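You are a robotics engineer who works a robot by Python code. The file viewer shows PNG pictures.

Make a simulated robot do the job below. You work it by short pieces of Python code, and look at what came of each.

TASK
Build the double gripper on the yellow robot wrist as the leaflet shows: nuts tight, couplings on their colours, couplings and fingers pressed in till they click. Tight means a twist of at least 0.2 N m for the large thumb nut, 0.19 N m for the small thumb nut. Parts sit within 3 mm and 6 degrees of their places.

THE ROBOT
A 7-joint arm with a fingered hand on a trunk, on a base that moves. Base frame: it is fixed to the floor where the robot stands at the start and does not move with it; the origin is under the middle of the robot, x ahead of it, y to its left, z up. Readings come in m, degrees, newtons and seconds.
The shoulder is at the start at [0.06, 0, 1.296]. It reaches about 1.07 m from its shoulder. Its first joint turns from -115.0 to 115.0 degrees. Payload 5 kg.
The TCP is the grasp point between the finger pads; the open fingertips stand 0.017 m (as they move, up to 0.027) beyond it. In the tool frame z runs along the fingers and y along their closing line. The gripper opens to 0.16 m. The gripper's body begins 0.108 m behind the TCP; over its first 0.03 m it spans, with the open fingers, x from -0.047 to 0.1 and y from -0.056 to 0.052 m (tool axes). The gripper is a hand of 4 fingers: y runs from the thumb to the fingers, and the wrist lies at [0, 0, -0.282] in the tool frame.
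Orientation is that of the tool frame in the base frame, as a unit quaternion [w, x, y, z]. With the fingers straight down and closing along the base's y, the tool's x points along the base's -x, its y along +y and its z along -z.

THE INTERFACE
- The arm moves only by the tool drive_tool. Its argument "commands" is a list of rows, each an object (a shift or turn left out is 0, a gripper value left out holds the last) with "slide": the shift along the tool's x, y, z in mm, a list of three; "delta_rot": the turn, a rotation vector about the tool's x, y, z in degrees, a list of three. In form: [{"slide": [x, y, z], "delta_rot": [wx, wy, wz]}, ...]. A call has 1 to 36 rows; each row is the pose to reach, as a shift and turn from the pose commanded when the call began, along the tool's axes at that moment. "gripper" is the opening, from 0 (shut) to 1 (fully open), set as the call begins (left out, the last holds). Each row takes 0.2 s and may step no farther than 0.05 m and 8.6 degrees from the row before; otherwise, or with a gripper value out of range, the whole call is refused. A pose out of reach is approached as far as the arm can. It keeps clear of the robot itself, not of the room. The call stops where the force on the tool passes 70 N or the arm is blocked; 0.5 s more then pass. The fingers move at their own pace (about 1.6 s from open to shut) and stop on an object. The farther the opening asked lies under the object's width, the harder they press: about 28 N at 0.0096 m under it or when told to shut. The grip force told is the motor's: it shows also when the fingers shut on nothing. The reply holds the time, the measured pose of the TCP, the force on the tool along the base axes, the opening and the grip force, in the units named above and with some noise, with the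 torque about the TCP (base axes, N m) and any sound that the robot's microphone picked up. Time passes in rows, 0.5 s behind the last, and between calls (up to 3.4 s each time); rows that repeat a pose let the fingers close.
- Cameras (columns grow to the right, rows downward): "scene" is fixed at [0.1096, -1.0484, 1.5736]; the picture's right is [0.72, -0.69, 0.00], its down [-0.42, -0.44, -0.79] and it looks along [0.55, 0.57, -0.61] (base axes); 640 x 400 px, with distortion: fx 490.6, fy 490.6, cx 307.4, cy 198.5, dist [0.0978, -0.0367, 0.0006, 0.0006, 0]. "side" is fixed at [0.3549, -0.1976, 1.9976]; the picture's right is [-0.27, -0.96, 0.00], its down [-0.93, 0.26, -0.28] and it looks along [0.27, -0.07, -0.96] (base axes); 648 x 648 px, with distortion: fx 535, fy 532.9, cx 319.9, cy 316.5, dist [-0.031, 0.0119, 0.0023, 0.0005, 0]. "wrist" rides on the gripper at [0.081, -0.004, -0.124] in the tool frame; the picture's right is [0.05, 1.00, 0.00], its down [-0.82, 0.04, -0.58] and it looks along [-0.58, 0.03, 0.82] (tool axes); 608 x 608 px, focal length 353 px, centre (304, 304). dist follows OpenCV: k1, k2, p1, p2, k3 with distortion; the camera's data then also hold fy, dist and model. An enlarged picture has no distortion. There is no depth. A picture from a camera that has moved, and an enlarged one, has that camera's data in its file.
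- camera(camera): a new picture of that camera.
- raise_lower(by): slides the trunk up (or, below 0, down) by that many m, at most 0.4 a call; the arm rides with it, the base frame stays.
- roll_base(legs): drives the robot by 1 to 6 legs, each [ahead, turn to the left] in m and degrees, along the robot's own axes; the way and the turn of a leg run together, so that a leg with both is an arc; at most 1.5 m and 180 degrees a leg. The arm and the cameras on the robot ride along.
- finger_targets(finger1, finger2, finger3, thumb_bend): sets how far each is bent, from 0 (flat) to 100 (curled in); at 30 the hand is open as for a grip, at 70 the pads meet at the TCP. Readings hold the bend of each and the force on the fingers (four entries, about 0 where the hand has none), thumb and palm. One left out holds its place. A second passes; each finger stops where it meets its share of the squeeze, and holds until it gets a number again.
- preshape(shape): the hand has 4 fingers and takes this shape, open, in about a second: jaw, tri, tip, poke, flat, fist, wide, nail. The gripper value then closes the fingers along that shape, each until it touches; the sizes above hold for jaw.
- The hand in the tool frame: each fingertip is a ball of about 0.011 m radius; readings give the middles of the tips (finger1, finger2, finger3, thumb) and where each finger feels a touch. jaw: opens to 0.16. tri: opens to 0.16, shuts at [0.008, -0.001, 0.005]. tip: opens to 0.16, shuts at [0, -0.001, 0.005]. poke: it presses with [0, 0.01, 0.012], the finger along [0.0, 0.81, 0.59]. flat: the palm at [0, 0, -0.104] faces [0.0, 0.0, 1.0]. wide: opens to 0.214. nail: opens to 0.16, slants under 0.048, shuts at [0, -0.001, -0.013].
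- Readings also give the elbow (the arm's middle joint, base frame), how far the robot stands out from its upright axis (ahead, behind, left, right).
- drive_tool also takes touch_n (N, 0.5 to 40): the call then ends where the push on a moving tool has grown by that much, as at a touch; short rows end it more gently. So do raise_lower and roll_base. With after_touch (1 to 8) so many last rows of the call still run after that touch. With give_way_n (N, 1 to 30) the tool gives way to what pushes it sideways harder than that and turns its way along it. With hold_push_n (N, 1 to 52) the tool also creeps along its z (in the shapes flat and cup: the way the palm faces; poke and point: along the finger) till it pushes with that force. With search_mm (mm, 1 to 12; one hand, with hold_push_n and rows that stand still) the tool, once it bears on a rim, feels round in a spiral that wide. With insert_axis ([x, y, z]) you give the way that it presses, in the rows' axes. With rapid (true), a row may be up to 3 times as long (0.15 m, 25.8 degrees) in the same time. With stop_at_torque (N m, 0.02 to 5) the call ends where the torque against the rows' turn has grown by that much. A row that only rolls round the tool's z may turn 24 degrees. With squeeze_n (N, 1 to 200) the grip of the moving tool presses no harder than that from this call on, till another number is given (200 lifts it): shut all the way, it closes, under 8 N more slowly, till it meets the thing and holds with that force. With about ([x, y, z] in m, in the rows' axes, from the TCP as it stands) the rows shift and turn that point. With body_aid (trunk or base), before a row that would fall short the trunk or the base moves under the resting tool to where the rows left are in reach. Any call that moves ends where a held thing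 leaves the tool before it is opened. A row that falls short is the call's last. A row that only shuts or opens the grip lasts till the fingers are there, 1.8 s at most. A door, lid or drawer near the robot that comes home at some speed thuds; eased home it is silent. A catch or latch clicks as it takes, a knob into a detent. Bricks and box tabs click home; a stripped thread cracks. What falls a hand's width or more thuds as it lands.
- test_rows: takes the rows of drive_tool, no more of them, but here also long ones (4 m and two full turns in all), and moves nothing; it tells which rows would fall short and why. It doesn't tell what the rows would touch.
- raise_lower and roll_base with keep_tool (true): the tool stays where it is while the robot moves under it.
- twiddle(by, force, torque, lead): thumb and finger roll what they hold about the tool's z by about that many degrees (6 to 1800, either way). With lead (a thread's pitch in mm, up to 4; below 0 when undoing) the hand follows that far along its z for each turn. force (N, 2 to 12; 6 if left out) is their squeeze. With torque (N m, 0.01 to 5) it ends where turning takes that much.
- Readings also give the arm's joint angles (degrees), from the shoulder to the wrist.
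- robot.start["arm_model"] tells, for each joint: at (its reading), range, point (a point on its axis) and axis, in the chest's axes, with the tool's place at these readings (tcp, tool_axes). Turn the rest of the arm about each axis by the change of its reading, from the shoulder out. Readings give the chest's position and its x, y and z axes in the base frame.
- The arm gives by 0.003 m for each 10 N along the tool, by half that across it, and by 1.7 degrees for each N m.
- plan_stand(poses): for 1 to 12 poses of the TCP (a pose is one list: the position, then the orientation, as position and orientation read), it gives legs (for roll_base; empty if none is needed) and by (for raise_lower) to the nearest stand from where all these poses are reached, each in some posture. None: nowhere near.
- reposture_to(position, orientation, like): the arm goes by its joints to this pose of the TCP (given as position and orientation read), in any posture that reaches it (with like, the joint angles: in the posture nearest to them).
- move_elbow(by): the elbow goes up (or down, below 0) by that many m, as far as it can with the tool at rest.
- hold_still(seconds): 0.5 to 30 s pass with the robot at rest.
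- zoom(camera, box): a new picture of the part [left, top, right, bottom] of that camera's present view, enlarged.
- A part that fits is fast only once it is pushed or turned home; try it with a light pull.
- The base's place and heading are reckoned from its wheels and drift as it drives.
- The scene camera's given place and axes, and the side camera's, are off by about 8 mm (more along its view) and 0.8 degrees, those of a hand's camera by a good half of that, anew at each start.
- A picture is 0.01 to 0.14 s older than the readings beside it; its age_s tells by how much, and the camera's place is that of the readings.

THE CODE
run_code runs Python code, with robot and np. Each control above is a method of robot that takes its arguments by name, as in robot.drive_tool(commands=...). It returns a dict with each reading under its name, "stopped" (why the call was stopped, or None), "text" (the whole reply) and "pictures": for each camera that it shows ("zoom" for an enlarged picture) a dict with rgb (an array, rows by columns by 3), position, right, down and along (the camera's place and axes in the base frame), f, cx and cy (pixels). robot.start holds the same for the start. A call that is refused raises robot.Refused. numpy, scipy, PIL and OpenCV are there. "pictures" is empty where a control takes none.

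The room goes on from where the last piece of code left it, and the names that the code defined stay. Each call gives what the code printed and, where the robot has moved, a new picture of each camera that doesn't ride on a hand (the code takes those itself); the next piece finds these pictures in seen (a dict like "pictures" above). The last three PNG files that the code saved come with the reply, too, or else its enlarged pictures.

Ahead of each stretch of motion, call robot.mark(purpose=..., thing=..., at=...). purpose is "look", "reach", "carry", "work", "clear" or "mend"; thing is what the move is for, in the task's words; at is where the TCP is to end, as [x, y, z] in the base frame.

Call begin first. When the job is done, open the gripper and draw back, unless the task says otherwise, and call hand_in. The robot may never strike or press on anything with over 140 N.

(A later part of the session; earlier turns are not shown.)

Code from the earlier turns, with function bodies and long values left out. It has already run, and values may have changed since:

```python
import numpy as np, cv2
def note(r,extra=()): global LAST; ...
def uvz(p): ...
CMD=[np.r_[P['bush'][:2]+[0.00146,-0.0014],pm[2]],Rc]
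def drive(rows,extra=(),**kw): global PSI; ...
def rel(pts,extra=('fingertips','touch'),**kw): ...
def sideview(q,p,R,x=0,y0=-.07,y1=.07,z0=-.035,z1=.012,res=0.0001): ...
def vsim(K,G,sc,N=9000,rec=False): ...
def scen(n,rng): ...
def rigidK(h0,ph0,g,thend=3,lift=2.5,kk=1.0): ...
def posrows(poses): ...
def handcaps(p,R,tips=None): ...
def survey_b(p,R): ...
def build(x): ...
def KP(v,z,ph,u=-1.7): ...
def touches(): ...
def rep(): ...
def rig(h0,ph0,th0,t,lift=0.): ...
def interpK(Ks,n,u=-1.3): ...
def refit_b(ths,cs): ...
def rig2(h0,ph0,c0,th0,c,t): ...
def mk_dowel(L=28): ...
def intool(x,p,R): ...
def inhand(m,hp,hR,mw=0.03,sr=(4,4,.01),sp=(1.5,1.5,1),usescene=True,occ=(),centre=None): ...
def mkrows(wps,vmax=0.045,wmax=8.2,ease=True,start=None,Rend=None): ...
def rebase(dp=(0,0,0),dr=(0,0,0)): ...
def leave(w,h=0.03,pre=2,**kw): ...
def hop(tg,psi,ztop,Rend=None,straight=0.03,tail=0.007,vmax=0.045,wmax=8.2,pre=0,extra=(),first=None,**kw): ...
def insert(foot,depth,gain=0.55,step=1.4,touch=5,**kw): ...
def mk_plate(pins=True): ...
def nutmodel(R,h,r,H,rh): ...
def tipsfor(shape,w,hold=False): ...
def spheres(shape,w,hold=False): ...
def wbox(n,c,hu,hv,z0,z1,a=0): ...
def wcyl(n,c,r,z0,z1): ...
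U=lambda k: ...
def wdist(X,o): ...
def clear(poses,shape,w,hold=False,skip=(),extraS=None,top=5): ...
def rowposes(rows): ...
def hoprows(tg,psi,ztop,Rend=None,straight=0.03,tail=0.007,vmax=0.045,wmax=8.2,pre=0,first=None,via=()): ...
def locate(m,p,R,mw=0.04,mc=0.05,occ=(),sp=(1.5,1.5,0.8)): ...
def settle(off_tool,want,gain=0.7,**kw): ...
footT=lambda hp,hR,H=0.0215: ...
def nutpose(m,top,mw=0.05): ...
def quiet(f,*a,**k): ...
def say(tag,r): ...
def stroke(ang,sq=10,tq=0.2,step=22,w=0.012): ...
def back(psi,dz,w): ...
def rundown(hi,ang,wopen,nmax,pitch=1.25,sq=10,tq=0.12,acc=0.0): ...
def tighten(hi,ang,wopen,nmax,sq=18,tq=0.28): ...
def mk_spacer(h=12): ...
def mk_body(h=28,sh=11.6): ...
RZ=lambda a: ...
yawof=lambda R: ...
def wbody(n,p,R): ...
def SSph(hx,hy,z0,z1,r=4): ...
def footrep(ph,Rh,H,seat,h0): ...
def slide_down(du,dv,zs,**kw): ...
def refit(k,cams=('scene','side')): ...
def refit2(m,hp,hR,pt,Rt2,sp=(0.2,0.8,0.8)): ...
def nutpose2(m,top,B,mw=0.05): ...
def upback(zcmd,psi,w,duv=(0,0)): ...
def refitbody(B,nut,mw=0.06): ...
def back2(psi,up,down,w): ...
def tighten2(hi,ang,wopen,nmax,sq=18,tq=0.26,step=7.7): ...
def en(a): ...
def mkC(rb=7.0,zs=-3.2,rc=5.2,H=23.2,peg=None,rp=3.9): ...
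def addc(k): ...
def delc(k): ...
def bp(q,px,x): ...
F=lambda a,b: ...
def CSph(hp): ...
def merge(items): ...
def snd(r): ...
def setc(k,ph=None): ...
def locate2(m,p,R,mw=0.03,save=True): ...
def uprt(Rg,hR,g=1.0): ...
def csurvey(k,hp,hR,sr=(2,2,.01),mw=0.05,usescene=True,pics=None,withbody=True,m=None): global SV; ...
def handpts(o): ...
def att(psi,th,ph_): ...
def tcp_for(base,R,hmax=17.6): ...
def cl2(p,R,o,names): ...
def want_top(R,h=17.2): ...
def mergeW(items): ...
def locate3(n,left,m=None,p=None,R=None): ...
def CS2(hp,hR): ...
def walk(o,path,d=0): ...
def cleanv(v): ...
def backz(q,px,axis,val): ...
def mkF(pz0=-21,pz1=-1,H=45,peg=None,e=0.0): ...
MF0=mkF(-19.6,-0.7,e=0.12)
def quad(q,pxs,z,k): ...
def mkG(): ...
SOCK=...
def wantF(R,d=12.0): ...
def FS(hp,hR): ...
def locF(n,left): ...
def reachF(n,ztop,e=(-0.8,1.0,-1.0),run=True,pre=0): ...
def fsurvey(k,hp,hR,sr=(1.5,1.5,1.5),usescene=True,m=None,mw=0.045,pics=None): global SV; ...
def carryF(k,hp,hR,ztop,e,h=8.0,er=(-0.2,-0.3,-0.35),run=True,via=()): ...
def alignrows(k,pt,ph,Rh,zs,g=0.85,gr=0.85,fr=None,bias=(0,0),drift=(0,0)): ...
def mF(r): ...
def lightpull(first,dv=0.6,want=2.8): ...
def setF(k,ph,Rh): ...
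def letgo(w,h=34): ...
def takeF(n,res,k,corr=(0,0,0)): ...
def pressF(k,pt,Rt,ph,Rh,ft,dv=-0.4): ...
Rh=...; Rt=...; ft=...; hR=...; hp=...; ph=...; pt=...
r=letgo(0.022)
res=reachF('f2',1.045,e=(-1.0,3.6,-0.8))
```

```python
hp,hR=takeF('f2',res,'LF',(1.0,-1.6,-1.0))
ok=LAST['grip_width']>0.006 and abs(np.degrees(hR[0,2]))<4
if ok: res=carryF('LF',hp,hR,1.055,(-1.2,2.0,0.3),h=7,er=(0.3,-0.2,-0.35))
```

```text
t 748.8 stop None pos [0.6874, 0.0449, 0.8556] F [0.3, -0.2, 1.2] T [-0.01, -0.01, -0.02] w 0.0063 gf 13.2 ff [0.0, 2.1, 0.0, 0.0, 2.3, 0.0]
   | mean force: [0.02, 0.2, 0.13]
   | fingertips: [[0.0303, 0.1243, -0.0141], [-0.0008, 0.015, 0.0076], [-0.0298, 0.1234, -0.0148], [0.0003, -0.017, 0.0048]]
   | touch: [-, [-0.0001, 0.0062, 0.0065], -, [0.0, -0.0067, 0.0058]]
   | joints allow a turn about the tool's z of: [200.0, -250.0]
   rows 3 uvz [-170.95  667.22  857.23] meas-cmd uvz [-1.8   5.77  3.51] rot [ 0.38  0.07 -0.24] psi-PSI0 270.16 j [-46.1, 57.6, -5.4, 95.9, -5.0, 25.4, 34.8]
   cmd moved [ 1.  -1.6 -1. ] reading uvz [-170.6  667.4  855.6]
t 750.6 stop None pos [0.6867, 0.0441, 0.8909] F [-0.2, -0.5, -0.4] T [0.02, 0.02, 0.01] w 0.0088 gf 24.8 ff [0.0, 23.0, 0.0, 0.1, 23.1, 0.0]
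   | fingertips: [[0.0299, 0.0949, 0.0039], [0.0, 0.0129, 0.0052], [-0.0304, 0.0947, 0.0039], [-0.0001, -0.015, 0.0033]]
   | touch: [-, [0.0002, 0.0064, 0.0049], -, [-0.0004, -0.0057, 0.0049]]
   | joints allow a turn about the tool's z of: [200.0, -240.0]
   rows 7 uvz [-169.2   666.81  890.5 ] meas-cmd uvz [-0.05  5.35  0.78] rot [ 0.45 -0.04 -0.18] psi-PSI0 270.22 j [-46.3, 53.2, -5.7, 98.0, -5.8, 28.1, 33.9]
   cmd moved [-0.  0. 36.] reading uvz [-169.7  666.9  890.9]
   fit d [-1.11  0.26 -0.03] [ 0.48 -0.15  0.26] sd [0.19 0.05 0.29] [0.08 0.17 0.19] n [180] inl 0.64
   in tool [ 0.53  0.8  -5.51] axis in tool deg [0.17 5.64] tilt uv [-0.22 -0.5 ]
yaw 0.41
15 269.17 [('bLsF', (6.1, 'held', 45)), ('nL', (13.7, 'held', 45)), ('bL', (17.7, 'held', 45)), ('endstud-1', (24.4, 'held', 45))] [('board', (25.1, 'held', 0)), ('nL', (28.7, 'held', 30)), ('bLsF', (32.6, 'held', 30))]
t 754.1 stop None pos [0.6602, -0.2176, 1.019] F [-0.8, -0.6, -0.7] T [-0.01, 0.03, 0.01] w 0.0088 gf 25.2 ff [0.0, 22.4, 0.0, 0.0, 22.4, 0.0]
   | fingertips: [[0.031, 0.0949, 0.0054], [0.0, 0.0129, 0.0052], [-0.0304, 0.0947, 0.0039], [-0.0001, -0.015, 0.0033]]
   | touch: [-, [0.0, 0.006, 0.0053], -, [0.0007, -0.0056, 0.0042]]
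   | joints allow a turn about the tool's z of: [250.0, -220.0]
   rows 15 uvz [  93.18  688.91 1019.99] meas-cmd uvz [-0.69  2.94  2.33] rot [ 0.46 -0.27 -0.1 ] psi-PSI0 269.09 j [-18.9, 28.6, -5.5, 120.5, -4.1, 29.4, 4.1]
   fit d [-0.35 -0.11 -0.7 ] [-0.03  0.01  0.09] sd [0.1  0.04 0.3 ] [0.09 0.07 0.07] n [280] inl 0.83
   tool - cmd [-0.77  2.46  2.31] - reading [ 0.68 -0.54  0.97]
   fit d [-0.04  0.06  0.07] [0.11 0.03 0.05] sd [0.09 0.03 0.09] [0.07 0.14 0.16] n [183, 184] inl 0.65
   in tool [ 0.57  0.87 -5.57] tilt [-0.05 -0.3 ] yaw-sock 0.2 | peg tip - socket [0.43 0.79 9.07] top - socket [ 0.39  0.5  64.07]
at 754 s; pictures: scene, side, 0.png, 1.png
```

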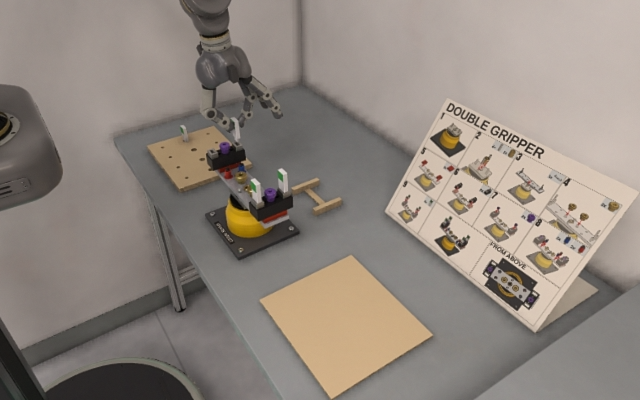

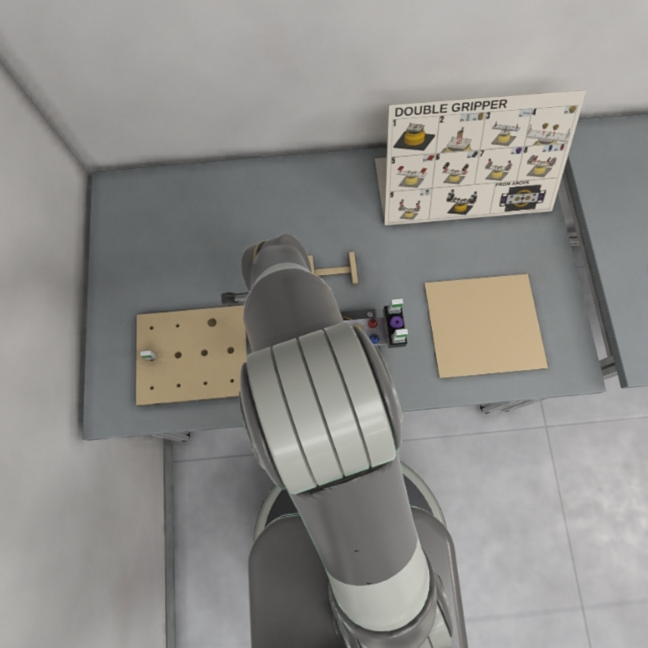

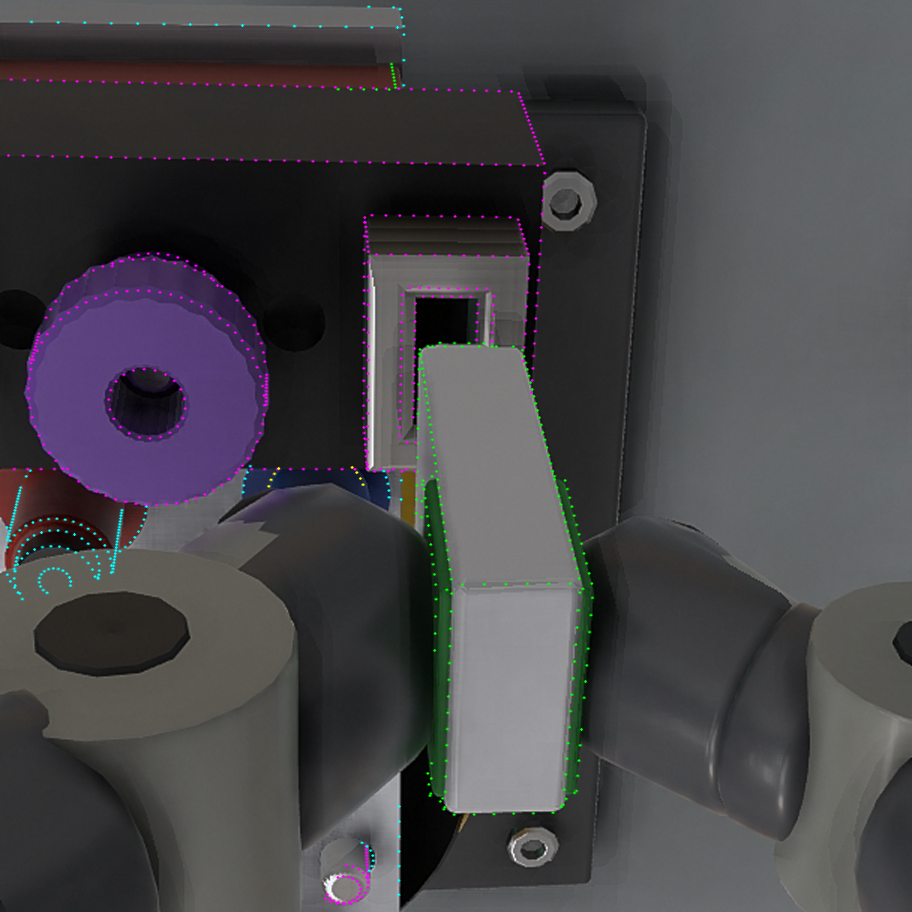

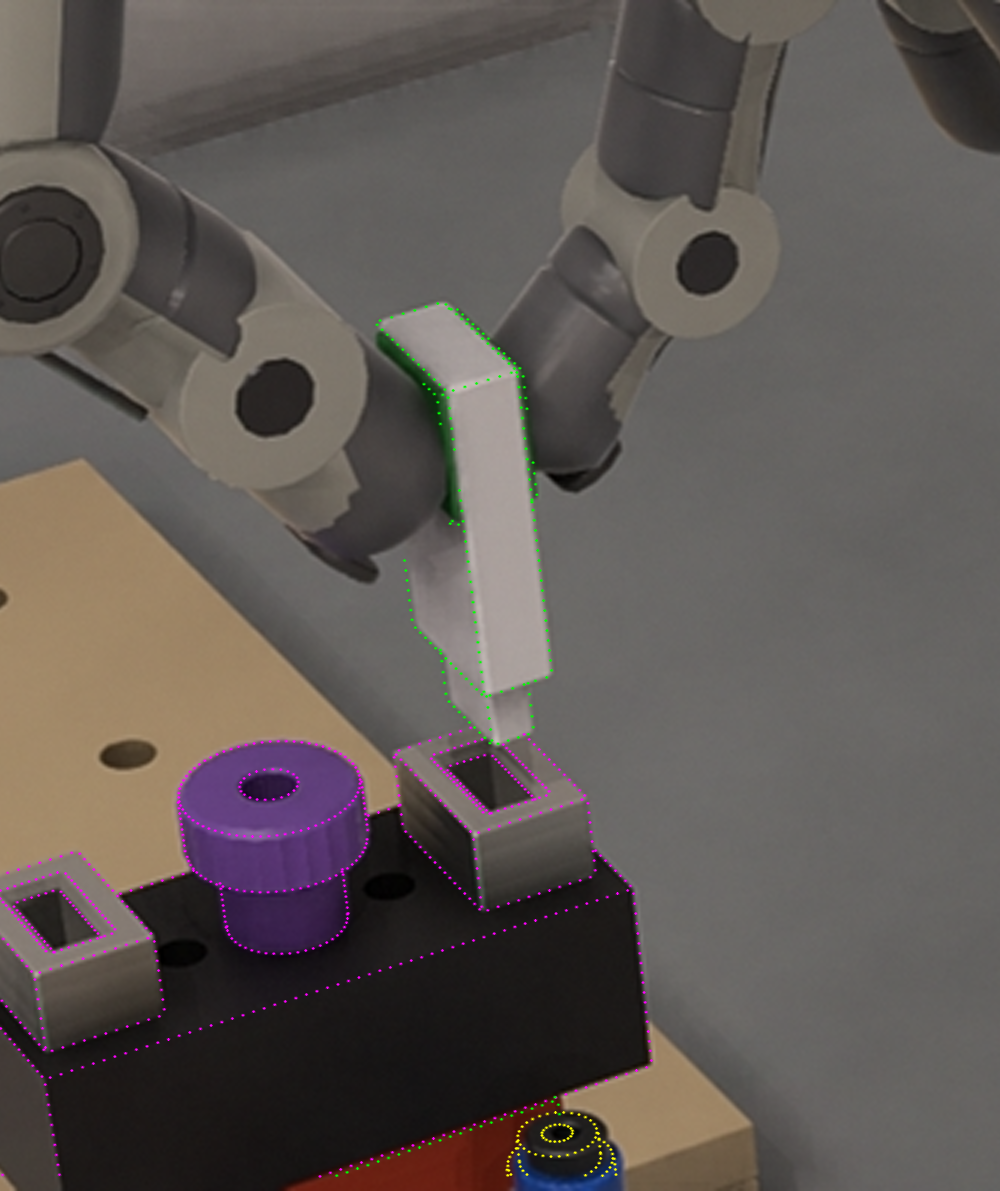

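```python
pt,Rt,ph,Rh,ft=res;hp,hR=Rt.T@(ph-pt),Rt.T@Rh
r=drive(alignrows('LF',pt,ph,Rh,[6.5,3.8,1.3,-0.7,-2.2],g=1.0,gr=0.6,bias=(0.2,-0.35)),('touch',),touch_n=5);print(snd(r))
pt,Rt,ph,Rh,ft=fsurvey('LF',hp,hR)
```

```text
shift [-0.41 -0.63 -9.07] turn [-0.18  0.03 -0.12]
t 755.3 stop None pos [0.6587, -0.2172, 1.0081] F [0.1, -0.1, -0.2] T [-0.01, 0.02, -0.02] w 0.0088 gf 25.2 ff [0.0, 22.4, 0.1, 0.0, 22.5, 0.0]
   | touch: [-, [0.0008, 0.0058, 0.0047], -, [0.0002, -0.0059, 0.0042]]
   | joints allow a turn about the tool's z of: [240.0, -220.0]
   rows 5 uvz [  91.86  689.11 1008.69] meas-cmd uvz [-1.8   4.13  2.3 ] rot [ 0.22 -0.02 -0.11] psi-PSI0 268.94 j [-18.2, 30.1, -4.9, 120.3, -3.3, 28.3, 3.8]
[]
   fit d [ 0.   -0.84 -0.64] [-0.02  0.03 -0.06] sd [0.13 0.04 0.37] [0.09 0.07 0.08] n [238] inl 0.91
   tool - cmd [-1.15  2.77  2.55] - reading [0.22 0.33 0.83]
   fit d [-0.11 -0.02 -0.11] [-0.1  -0.28 -0.4 ] sd [0.09 0.03 0.1 ] [0.07 0.15 0.16] n [180, 168] inl 0.65
   in tool [ 0.68  0.84 -5.46] tilt [-0.07  0.23] yaw-sock -0.17 | peg tip - socket [-0.21 -0.37 -2.07] top - socket [-0.28 -0.16 52.93]
at 756 s; pictures: scene, side, 0.png, 1.png
```

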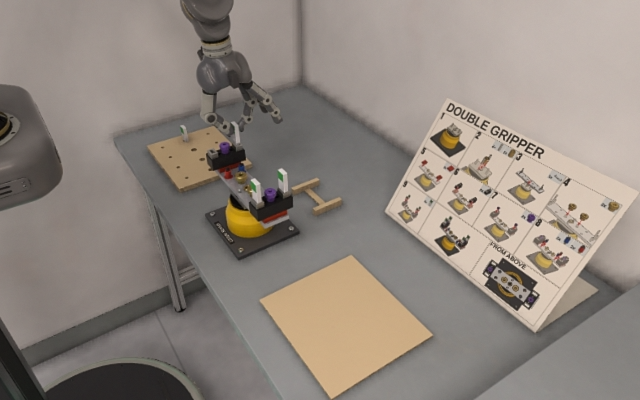

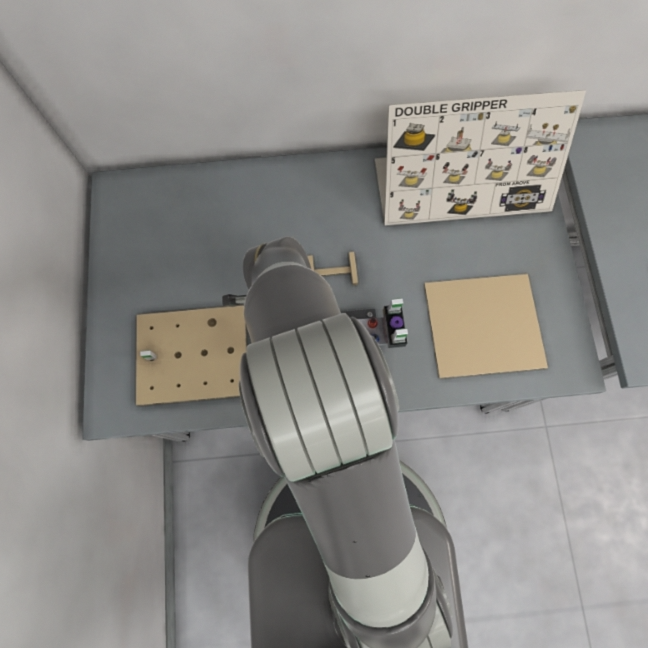

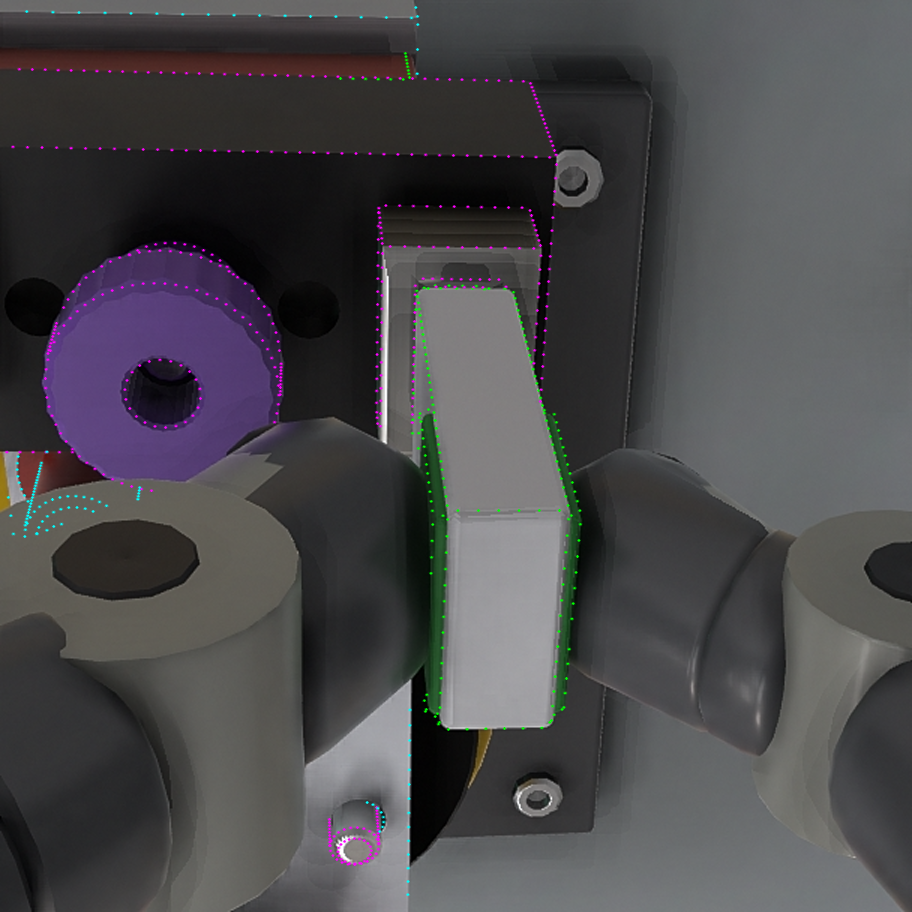

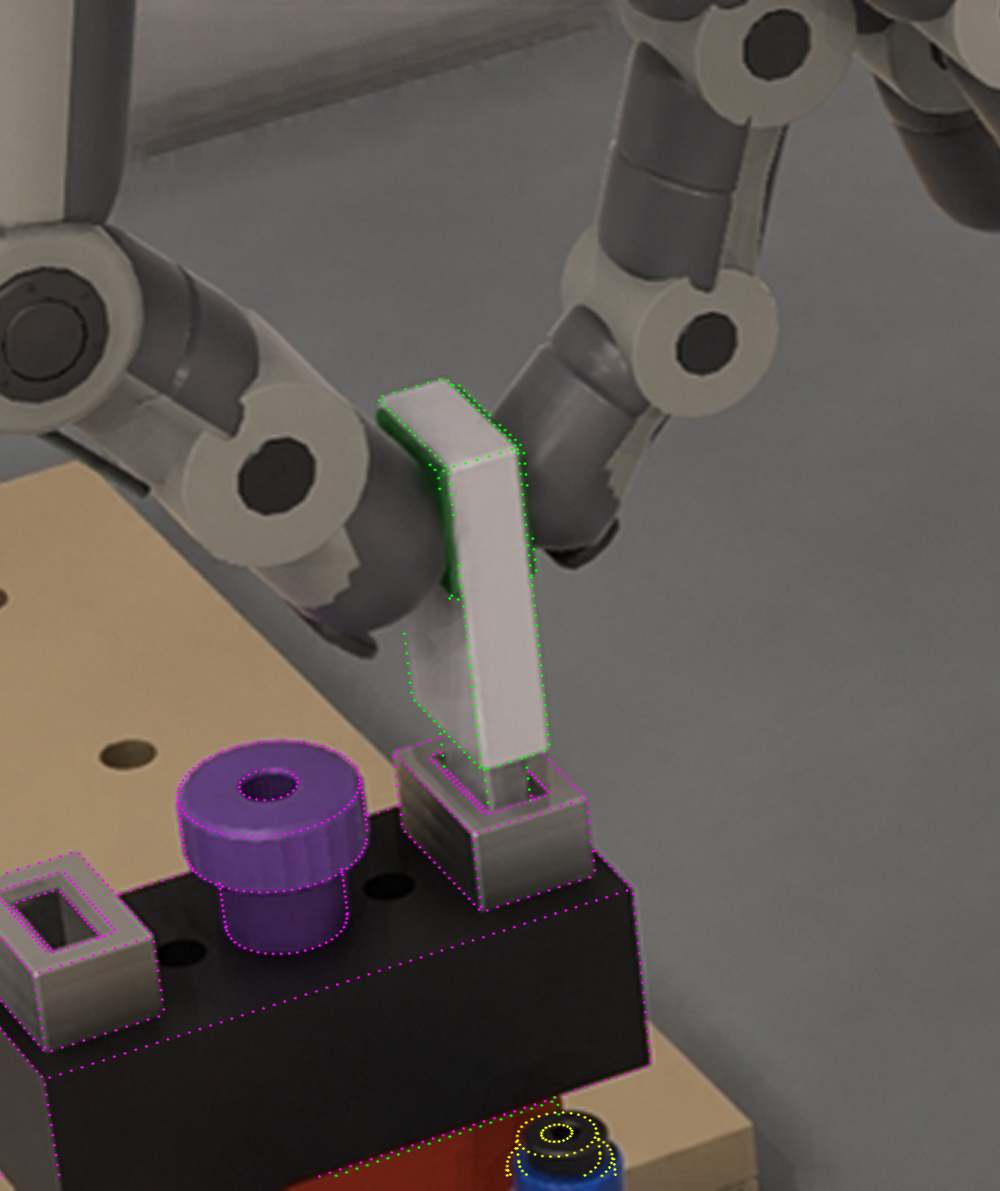

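```python
def homeF(k,pt,Rt,ph,Rh,ft,dv=-0.2):
    e0=uvz(pt-CMD[0])[2]*1000
    r,(pt,Rt,ph,Rh,ft)=pressF(k,pt,Rt,ph,Rh,ft,dv)
    if any('snap' in s for s in snd(r)) and not r['stopped']:
        hp,hR=Rt.T@(ph-pt),Rt.T@Rh
        first=min(uvz(pt-CMD[0])[2]*1000-e0+1.1,r['ft_force'][2]/2.0+1.3);print('first',first)
        r=lightpull(first,dv=0.2,want=2.5)
        pt,Rt,ph,Rh,ft=fsurvey(k,hp+[0,0,0.0013],hR,m=MF0)
    return pt,Rt,ph,Rh,ft
pt,Rt,ph,Rh,ft=homeF('LF',pt,Rt,ph,Rh,ft)
```

```text
t 758.3 stop stopped in row 9: the force on the tool changed by as much as was asked; the commanded pose now lies on the row's line, as far along as the tool got pos [0.6588, -0.2175, 1.0022] F [-2.6, 0.0, 4.4] T [0.0, 0.02, 0.02] w 0.0087 gf 27.3 ff [0.0, 24.7, 0.0, 0.0, 26.3, 0.0]
   | fingertips: [[0.0298, 0.0939, 0.0053], [0.0, 0.0129, 0.0052], [-0.0304, 0.0947, 0.0039], [-0.0001, -0.015, 0.0033]]
   | touch: [-, [-0.0004, 0.0059, 0.0043], -, [-0.0002, -0.0068, 0.0041]]
   | joints allow a turn about the tool's z of: [240.0, -220.0]
   | heard: snap
   | stopped in row 9: the force on the tool changed by as much as was asked; the commanded pose now lies on the row's line, as far along as the tool got
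   rows 9 uvz [  93.79  687.09 1001.67] meas-cmd uvz [-0.04  2.16 -0.03] rot [ 0.56  0.13 -0.19] psi-PSI0 268.84 j [-18.0, 30.9, -4.7, 120.6, -2.7, 26.5, 4.2]
   cmd moved [ 0.17 -0.06 -4.68] reading uvz [  92.6  687.6 1002.2]
['heard: snap']
   fit d [ 0.17 -0.9   1.03] [ 0.    0.05 -0.16] sd [0.13 0.04 0.38] [0.09 0.07 0.08] n [207] inl 0.94
   tool - cmd [-1.3   3.02 -0.11] - reading [-0.04  0.38 -0.61]
   fit d [ 0.3   0.16 -1.29] [-0.2   0.16 -0.11] sd [0.08 0.03 0.1 ] [0.08 0.17 0.17] n [175, 160] inl 0.6
   in tool [ 0.37  0.87 -5.56] tilt [0.22 0.12] yaw-sock -0.27 | peg tip - socket [-0.15 -0.08 -9.31] top - socket [ 0.07  0.03 45.69]
at 758 s; pictures: scene, side, 0.png, 1.png
```

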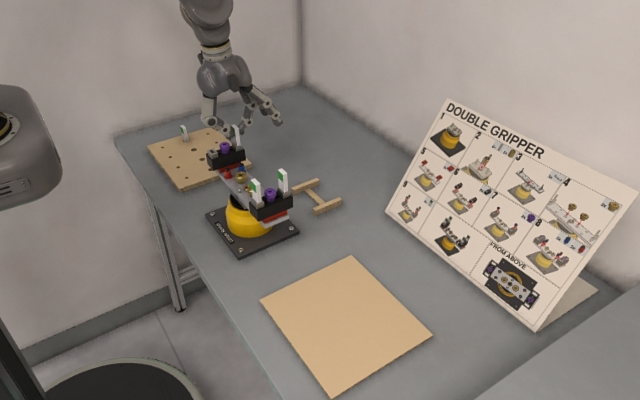

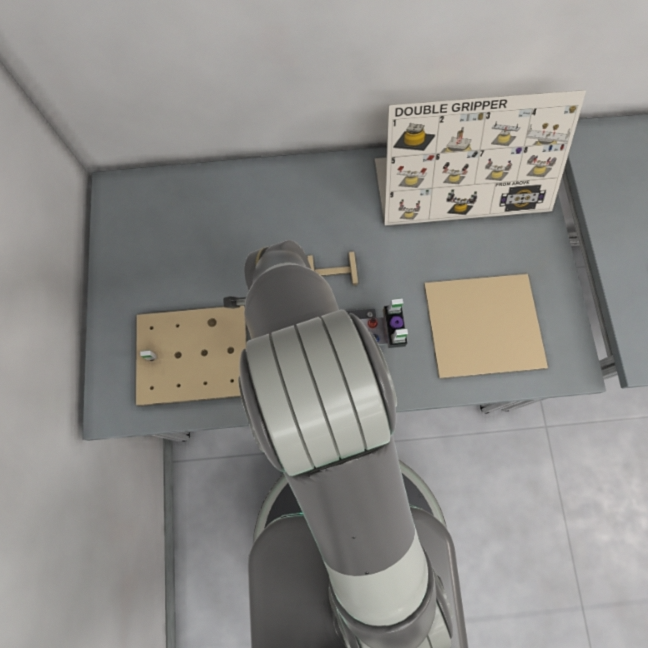

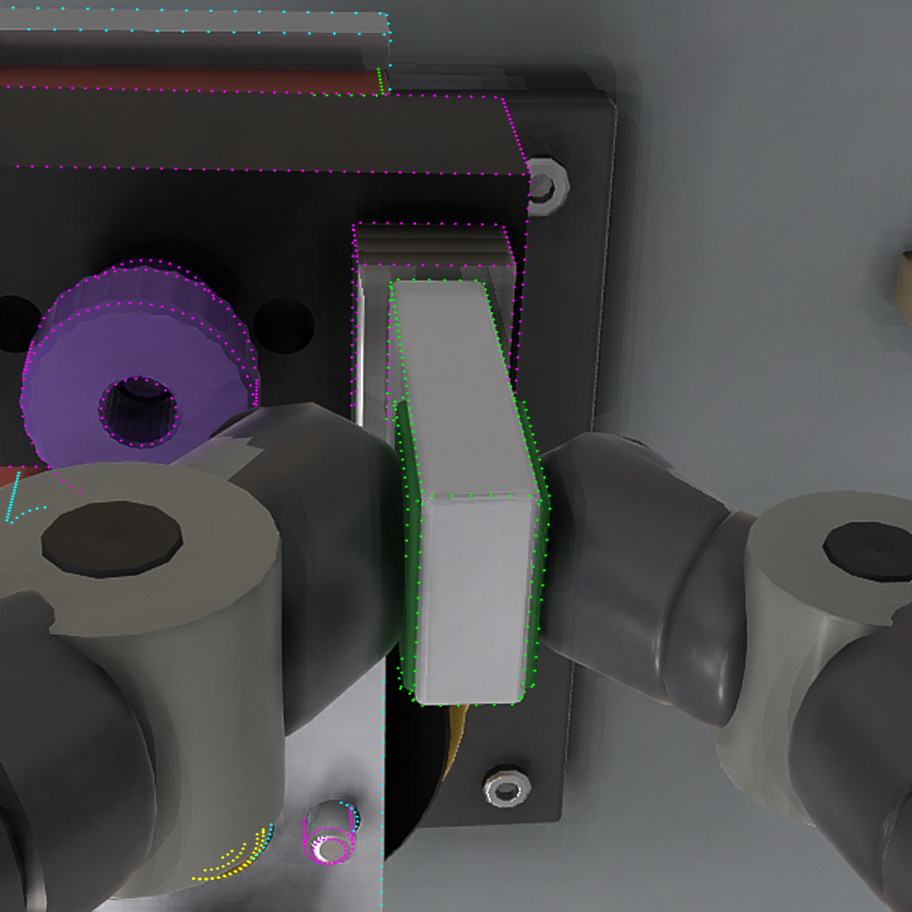

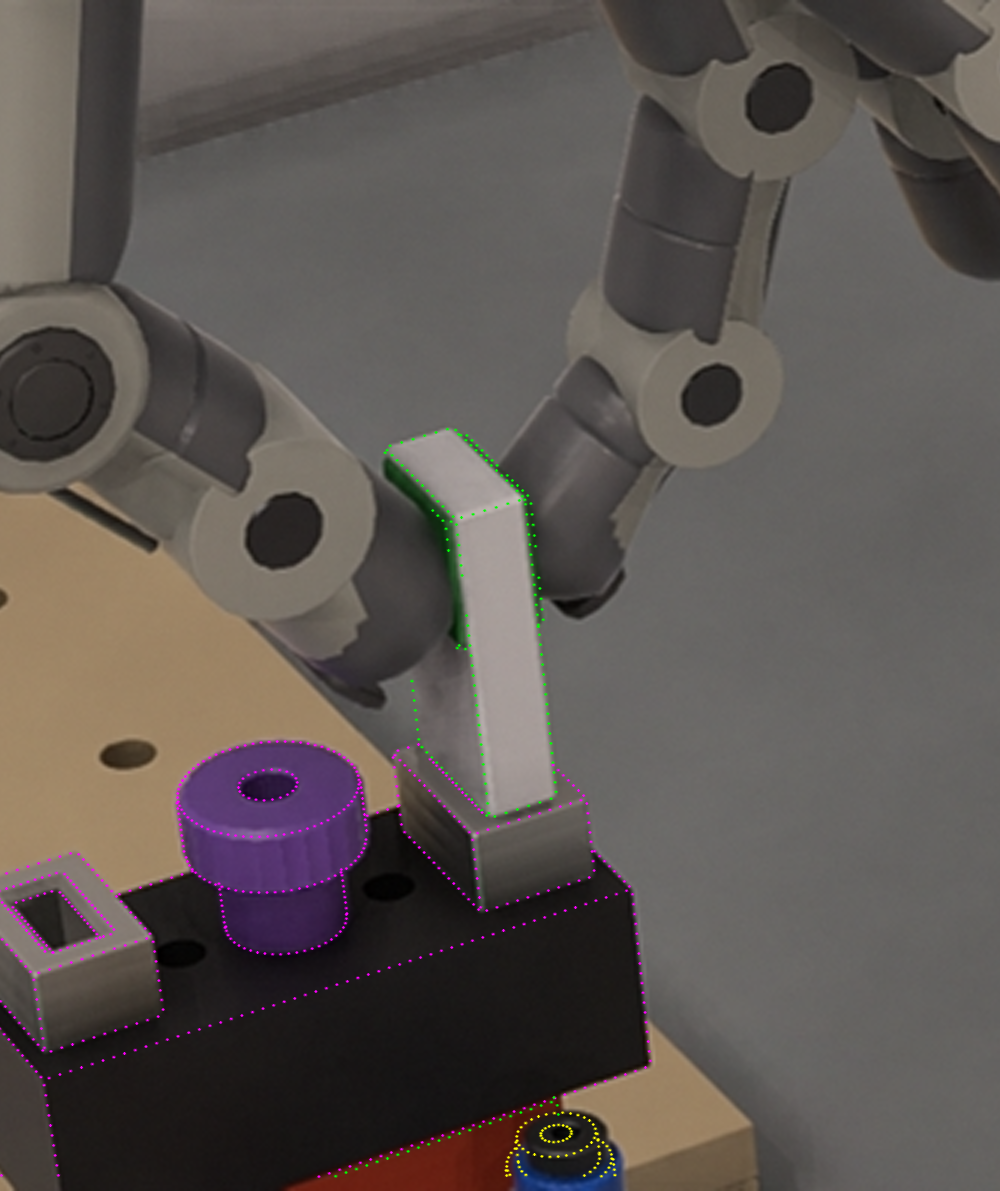

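```python
hp,hR=Rt.T@(ph-pt),Rt.T@Rh
r=lightpull(2.7,dv=-0.3,want=2.5)
pt,Rt,ph,Rh,ft=fsurvey('LF',hp+[0,0,0.0003],hR,m=MF0)
```

```text
t 759.4 stop None pos [0.6588, -0.2175, 1.0026] F [0.8, 0.4, -2.4] T [-0.01, 0.0, 0.03] w 0.0086 gf 27.0 ff [0.0, 23.5, 0.0, 0.1, 24.1, 0.0]
   | mean force: [-0.47, -0.16, -2.02]
   | touch: [-, [-0.0002, 0.0058, 0.0055], -, [0.0009, -0.0064, 0.0034]]
   | joints allow a turn about the tool's z of: [240.0, -220.0]
   rows 5 uvz [  93.82  687.16 1002.09] meas-cmd uvz [-0.02  2.53 -2.31] rot [ 0.49  0.1  -0.18] psi-PSI0 268.86 j [-18.0, 30.8, -4.7, 120.6, -2.8, 26.6, 4.1]
   cmd moved [-0.  -0.3  2.7] reading uvz [  92.6  687.6 1002.6]
   mean [-0.47 -0.16 -2.02] []
   fit d [ 0.18 -0.93  1.45] [-0.01  0.06 -0.15] sd [0.13 0.05 0.38] [0.09 0.07 0.08] n [198] inl 0.93
   tool - cmd [-1.3   3.29 -2.37] - reading [-0.04  0.34 -0.57]
   fit d [-0.1  -0.03 -0.13] [ 0.09 -0.13  0.08] sd [0.09 0.03 0.1 ] [0.08 0.17 0.17] n [172, 156] inl 0.65
   in tool [ 0.46  0.83 -5.14] tilt [0.05 0.09] yaw-sock -0.18 | peg tip - socket [-0.09 -0.09 -9.29] top - socket [-0.04  0.   45.71]
at 759 s; pictures: scene, side, 0.png, 1.png
```

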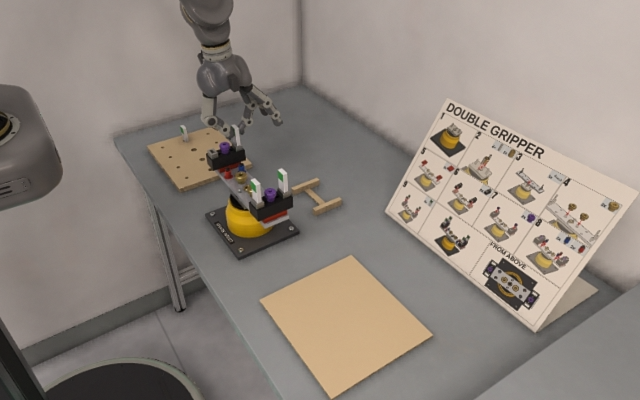

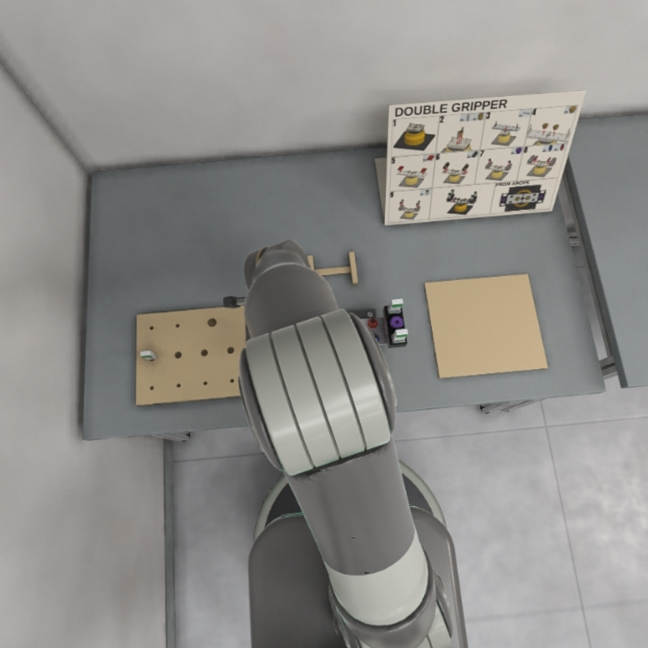

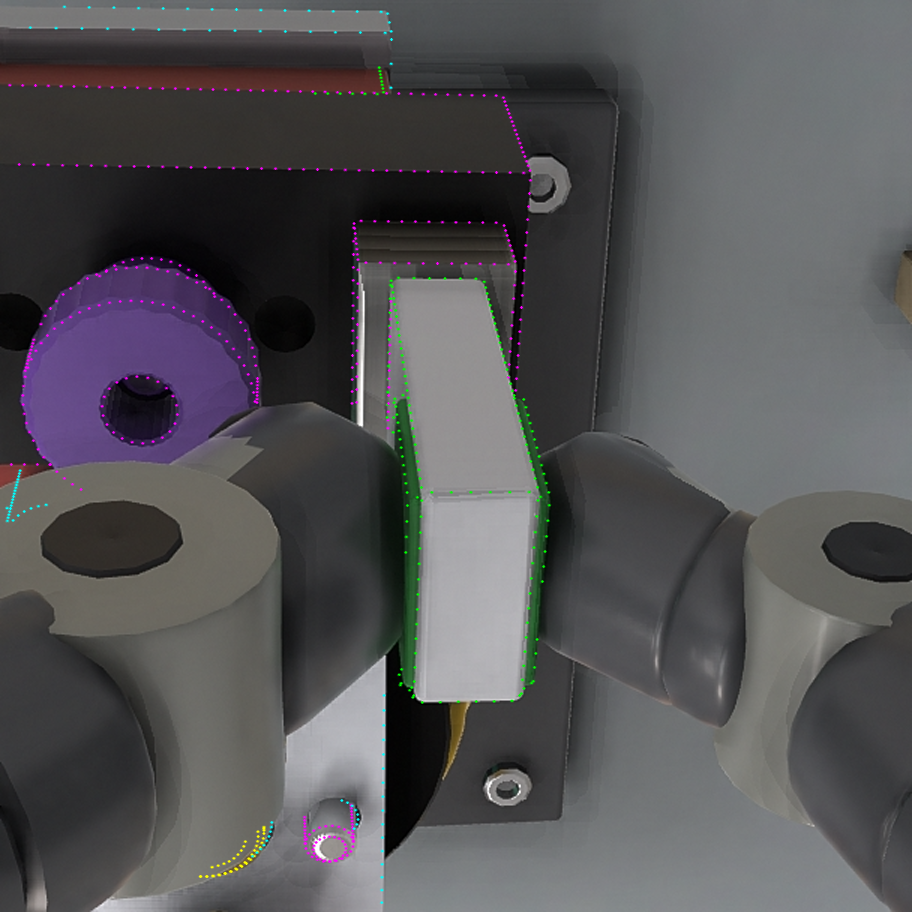

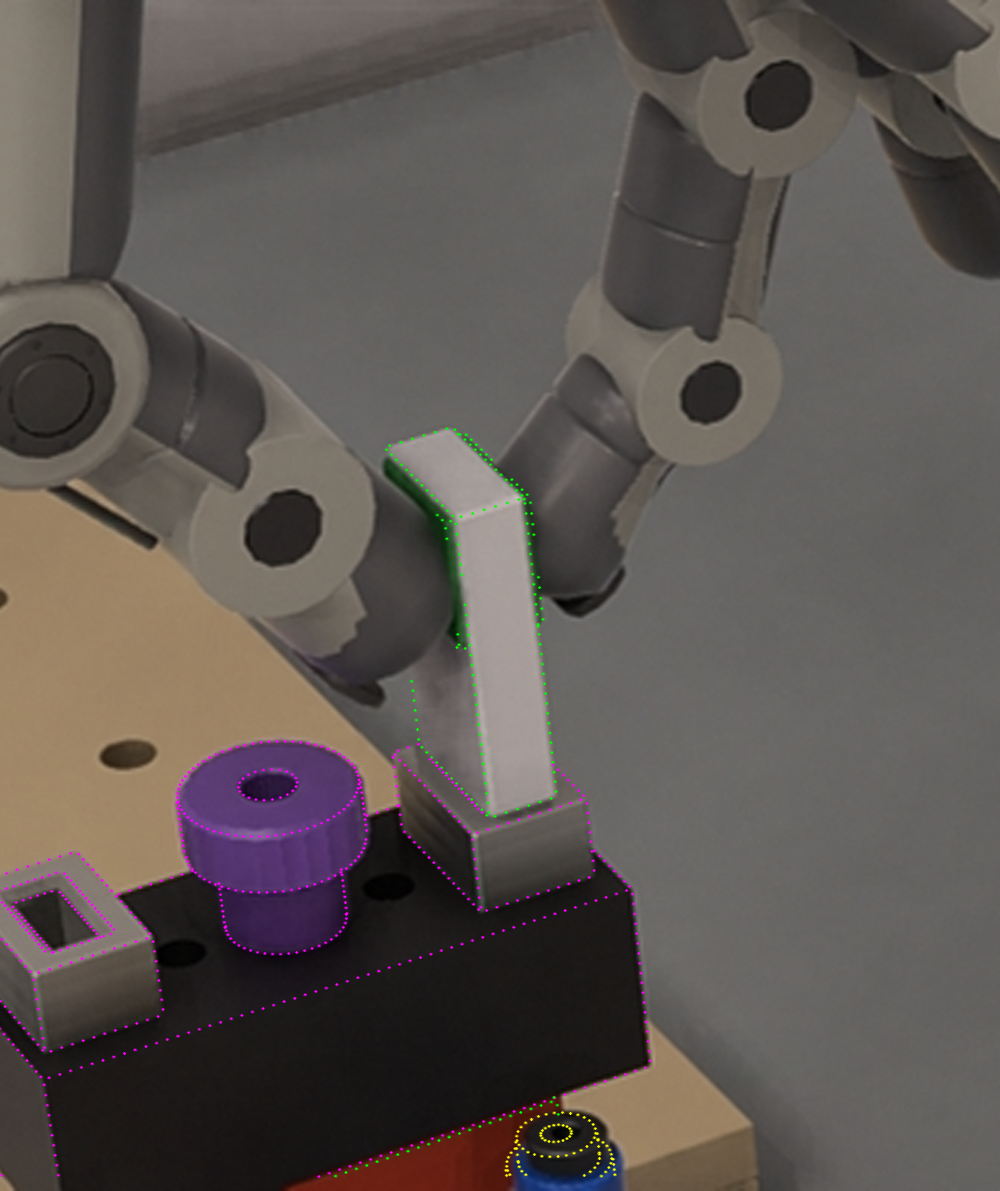

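```python
setF('LF',ph,Rh);r=letgo(0.028)
ez=(np.array(r['position'])-CMD[0])[2]*1000+0.6;print(ez)
res=reachF('f1',1.04,e=(-2.2,5.2,ez-1.5))
```

```text
t 761.8 stop None pos [0.6585, -0.2165, 1.0366] F [1.0, -0.7, 0.7] T [-0.05, 0.0, -0.03] w 0.0288 gf 0.0 ff [0.0, 0.0, 0.1, 0.0, 0.0, 0.0]
   | fingertips: [[0.0294, 0.1251, -0.0151], [-0.0005, 0.024, 0.0054], [-0.03, 0.1223, -0.0124], [0.0001, -0.0263, 0.004]]
   | joints allow a turn about the tool's z of: [260.0, -220.0]
   rows 6 uvz [  92.92  685.72 1038.06] meas-cmd uvz [-0.92  1.09 -0.34] rot [ 0.75  0.17 -0.06] psi-PSI0 268.97 j [-18.6, 26.2, -5.4, 120.8, -4.7, 31.7, 3.2]
   cmd moved [ 0. -0. 34.] reading uvz [  91.6  687.1 1036.6]
[]
-1.2000407602787315
16 [('f1', (2.9, 'f20', 39)), ('FLF', (18.4, 'f20', 2)), ('board', (20.4, 'nail3', 48)), ('table', (33.6, 'nail3', 48))]
t 765.4 stop None pos [0.699, 0.1054, 0.8555] F [-0.3, -0.8, -0.2] T [0.02, 0.01, -0.03] w 0.0288 gf 0.1 ff [0.0, 0.1, 0.0, 0.0, 0.0, 0.1]
   | fingertips: [[0.0299, 0.1239, -0.0141], [-0.0005, 0.024, 0.0054], [-0.03, 0.1223, -0.0124], [0.0001, -0.0263, 0.004]]
   | joints allow a turn about the tool's z of: [190.0, -240.0]
   rows 16 uvz [-231.1   666.97  856.56] meas-cmd uvz [-2.14  5.52 -0.07] rot [ 0.4   0.05 -0.18] psi-PSI0 270.22 j [-50.4, 61.2, -5.8, 86.9, -6.6, 32.2, 37.3]
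   fit d [-0.37 -2.29  0.2 ] [-0.04 -0.07  0.04] sd [0.07 0.07 0.11] [0.05 0.04 0.04] n [516] inl 0.79
   wide: part in tool [ 0.7  -0.43 -3.1 ] tool-cmd [-1.21  5.43 -0.41] -reading [ 2.05 -0.79  0.72]
   fit d [0.3  0.14 0.06] [0.04 0.03 0.62] sd [0.11 0.03 0.17] [0.06 0.09 0.14] n [212] inl 0.65
   near: part in tool [ 0.4  -0.29 -3.15] yaw 0.62
move [-0.7  -0.05 -2.22]
at 765 s; pictures: scene, side, 0.png
```

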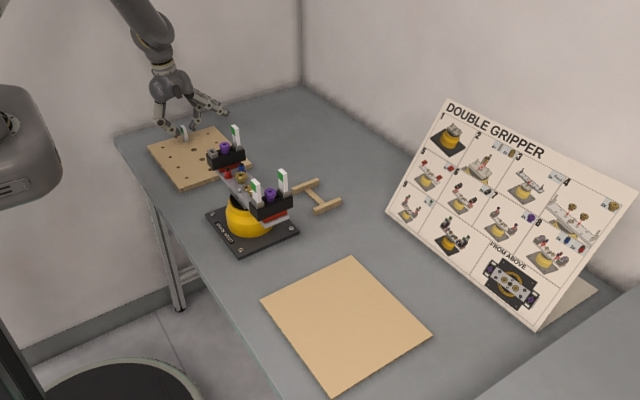

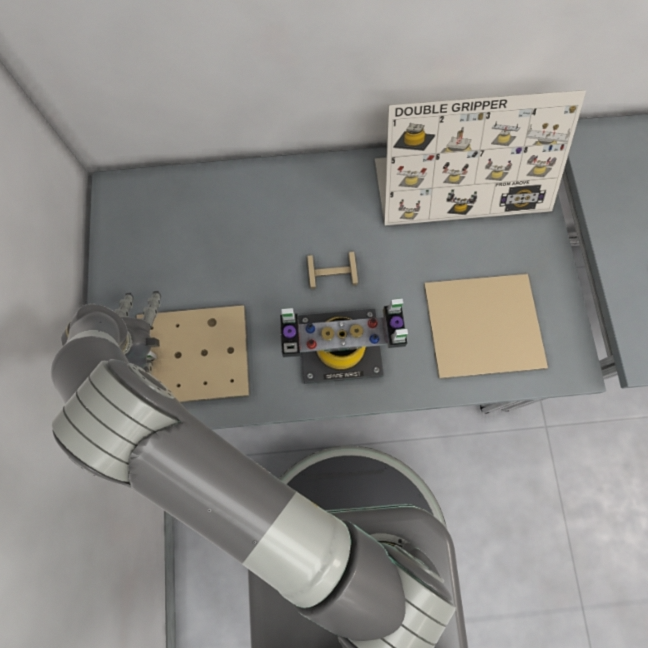

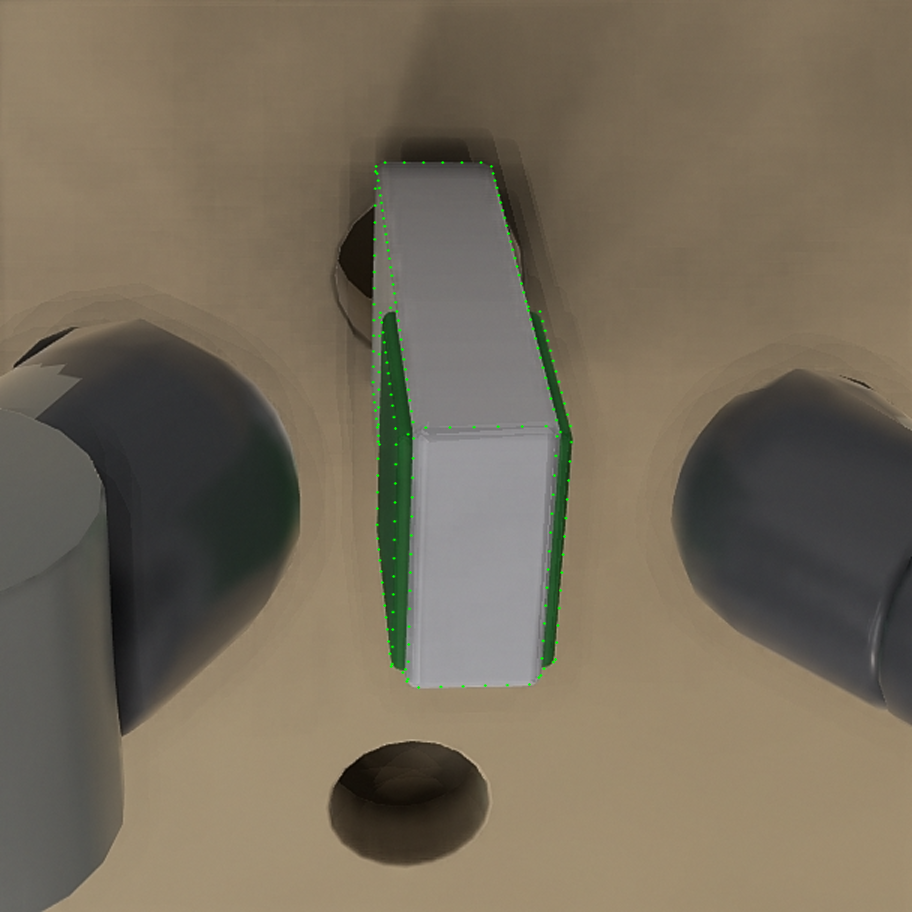

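```python
hp,hR=takeF('f1',res,'LN',(0,0,0))
ok=LAST['grip_width']>0.006 and abs(np.degrees(hR[0,2]))<4
if ok: res=carryF('LN',hp,hR,1.055,(-1.0,2.7,-0.5),h=7,er=(0.4,-0.15,-0.2))
```

```text
t 767.5 stop None pos [0.6988, 0.1053, 0.8554] F [-0.5, -0.5, -0.6] T [-0.01, 0.05, -0.04] w 0.0107 gf 25.7 ff [0.0, 22.3, 0.0, 0.0, 22.3, 0.1]
   | mean force: [-0.01, 0.04, 0.02]
   | fingertips: [[0.0299, 0.1036, 0.0002], [0.0005, 0.0131, 0.005], [-0.0304, 0.1035, 0.001], [0.0, -0.0159, 0.0026]]
   | touch: [-, [0.0007, 0.0068, 0.0044], -, [-0.0008, -0.006, 0.0041]]
   | joints allow a turn about the tool's z of: [190.0, -240.0]
   rows 3 uvz [-231.06  666.79  856.56] meas-cmd uvz [-2.1   5.34 -0.07] rot [ 0.41  0.05 -0.17] psi-PSI0 270.22 j [-50.4, 61.2, -5.8, 86.9, -6.6, 32.1, 37.3]
   cmd moved [0. 0. 0.] reading uvz [-232.1  667.5  855.4]
t 769.3 stop None pos [0.6984, 0.1044, 0.892] F [-0.4, -0.8, 0.6] T [0.0, 0.0, -0.03] w 0.0107 gf 25.1 ff [0.1, 22.2, 0.0, 0.0, 22.3, 0.0]
   | fingertips: [[0.0304, 0.0954, 0.0056], [0.0005, 0.0131, 0.005], [-0.0294, 0.0939, 0.0042], [0.0, -0.0159, 0.0026]]
   | touch: [-, [-0.0002, 0.0062, 0.0035], -, [0.0, -0.0059, 0.0034]]
   | joints allow a turn about the tool's z of: [190.0, -240.0]
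   rows 7 uvz [-229.93  666.56  892.97] meas-cmd uvz [-0.97  5.11  0.34] rot [ 0.41 -0.03 -0.31] psi-PSI0 270.09 j [-50.7, 56.9, -6.1, 89.0, -7.3, 34.6, 36.5]
   cmd moved [-0.  0. 36.] reading uvz [-231.1  667.3  892. ]
   fit d [ 0.03 -0.07  0.03] [ 0.37 -0.62  0.43] sd [0.18 0.05 0.26] [0.08 0.15 0.18] n [182] inl 0.67
   in tool [ 1.17  0.5  -5.13] axis in tool deg [0.74 5.76] tilt uv [-0.77 -0.34]
yaw 0.33
16 268.91 [('bLsN', (6.9, 'held', 48)), ('nL', (17.5, 'held', 48)), ('bL', (18.5, 'held', 48)), ('FLF', (21.7, 'f10', 48))] [('board', (27.5, 'held', 0)), ('nL', (31.7, 'held', 33)), ('bLsN', (33.7, 'held', 33))]
t 772.8 stop None pos [0.5967, -0.2046, 1.0145] F [0.4, -0.4, -0.8] T [-0.02, 0.0, -0.02] w 0.0106 gf 24.5 ff [0.1, 21.6, 0.0, 0.1, 21.6, 0.0]
   | fingertips: [[0.0304, 0.0954, 0.0056], [0.0005, 0.0131, 0.005], [-0.0294, 0.0939, 0.0042], [0.0, -0.0159, 0.0026]]
   | touch: [-, [-0.0001, 0.0063, 0.0048], -, [0.0001, -0.0061, 0.0044]]
   | joints allow a turn about the tool's z of: [240.0, -230.0]
   rows 16 uvz [  92.49  626.13 1016.18] meas-cmd uvz [-0.74  2.6  -2.68] rot [ 0.2  -0.25 -0.17] psi-PSI0 268.77 j [-21.1, 23.7, -5.7, 131.0, -1.5, 22.9, 6.8]
   fit d [-0.21 -1.6   0.16] [-0.06  0.02 -0.19] sd [0.07 0.02 0.21] [0.07 0.07 0.05] n [343] inl 0.87
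   tool - cmd [-1.21  2.02 -3.16] - reading [0.7 1.4 1.2]
   fit d [ 0.07 -0.01  0.01] [ 0.06  0.05 -0.67] sd [0.09 0.03 0.09] [0.07 0.14 0.17] n [182, 192] inl 0.58
   in tool [ 1.1   0.49 -5.14] tilt [-0.07  0.08] yaw-sock -0.46 | peg tip - socket [-0.08 -0.77  4.34] top - socket [-0.15 -0.69 59.34]
at 773 s; pictures: scene, side, 0.png, 1.png
```

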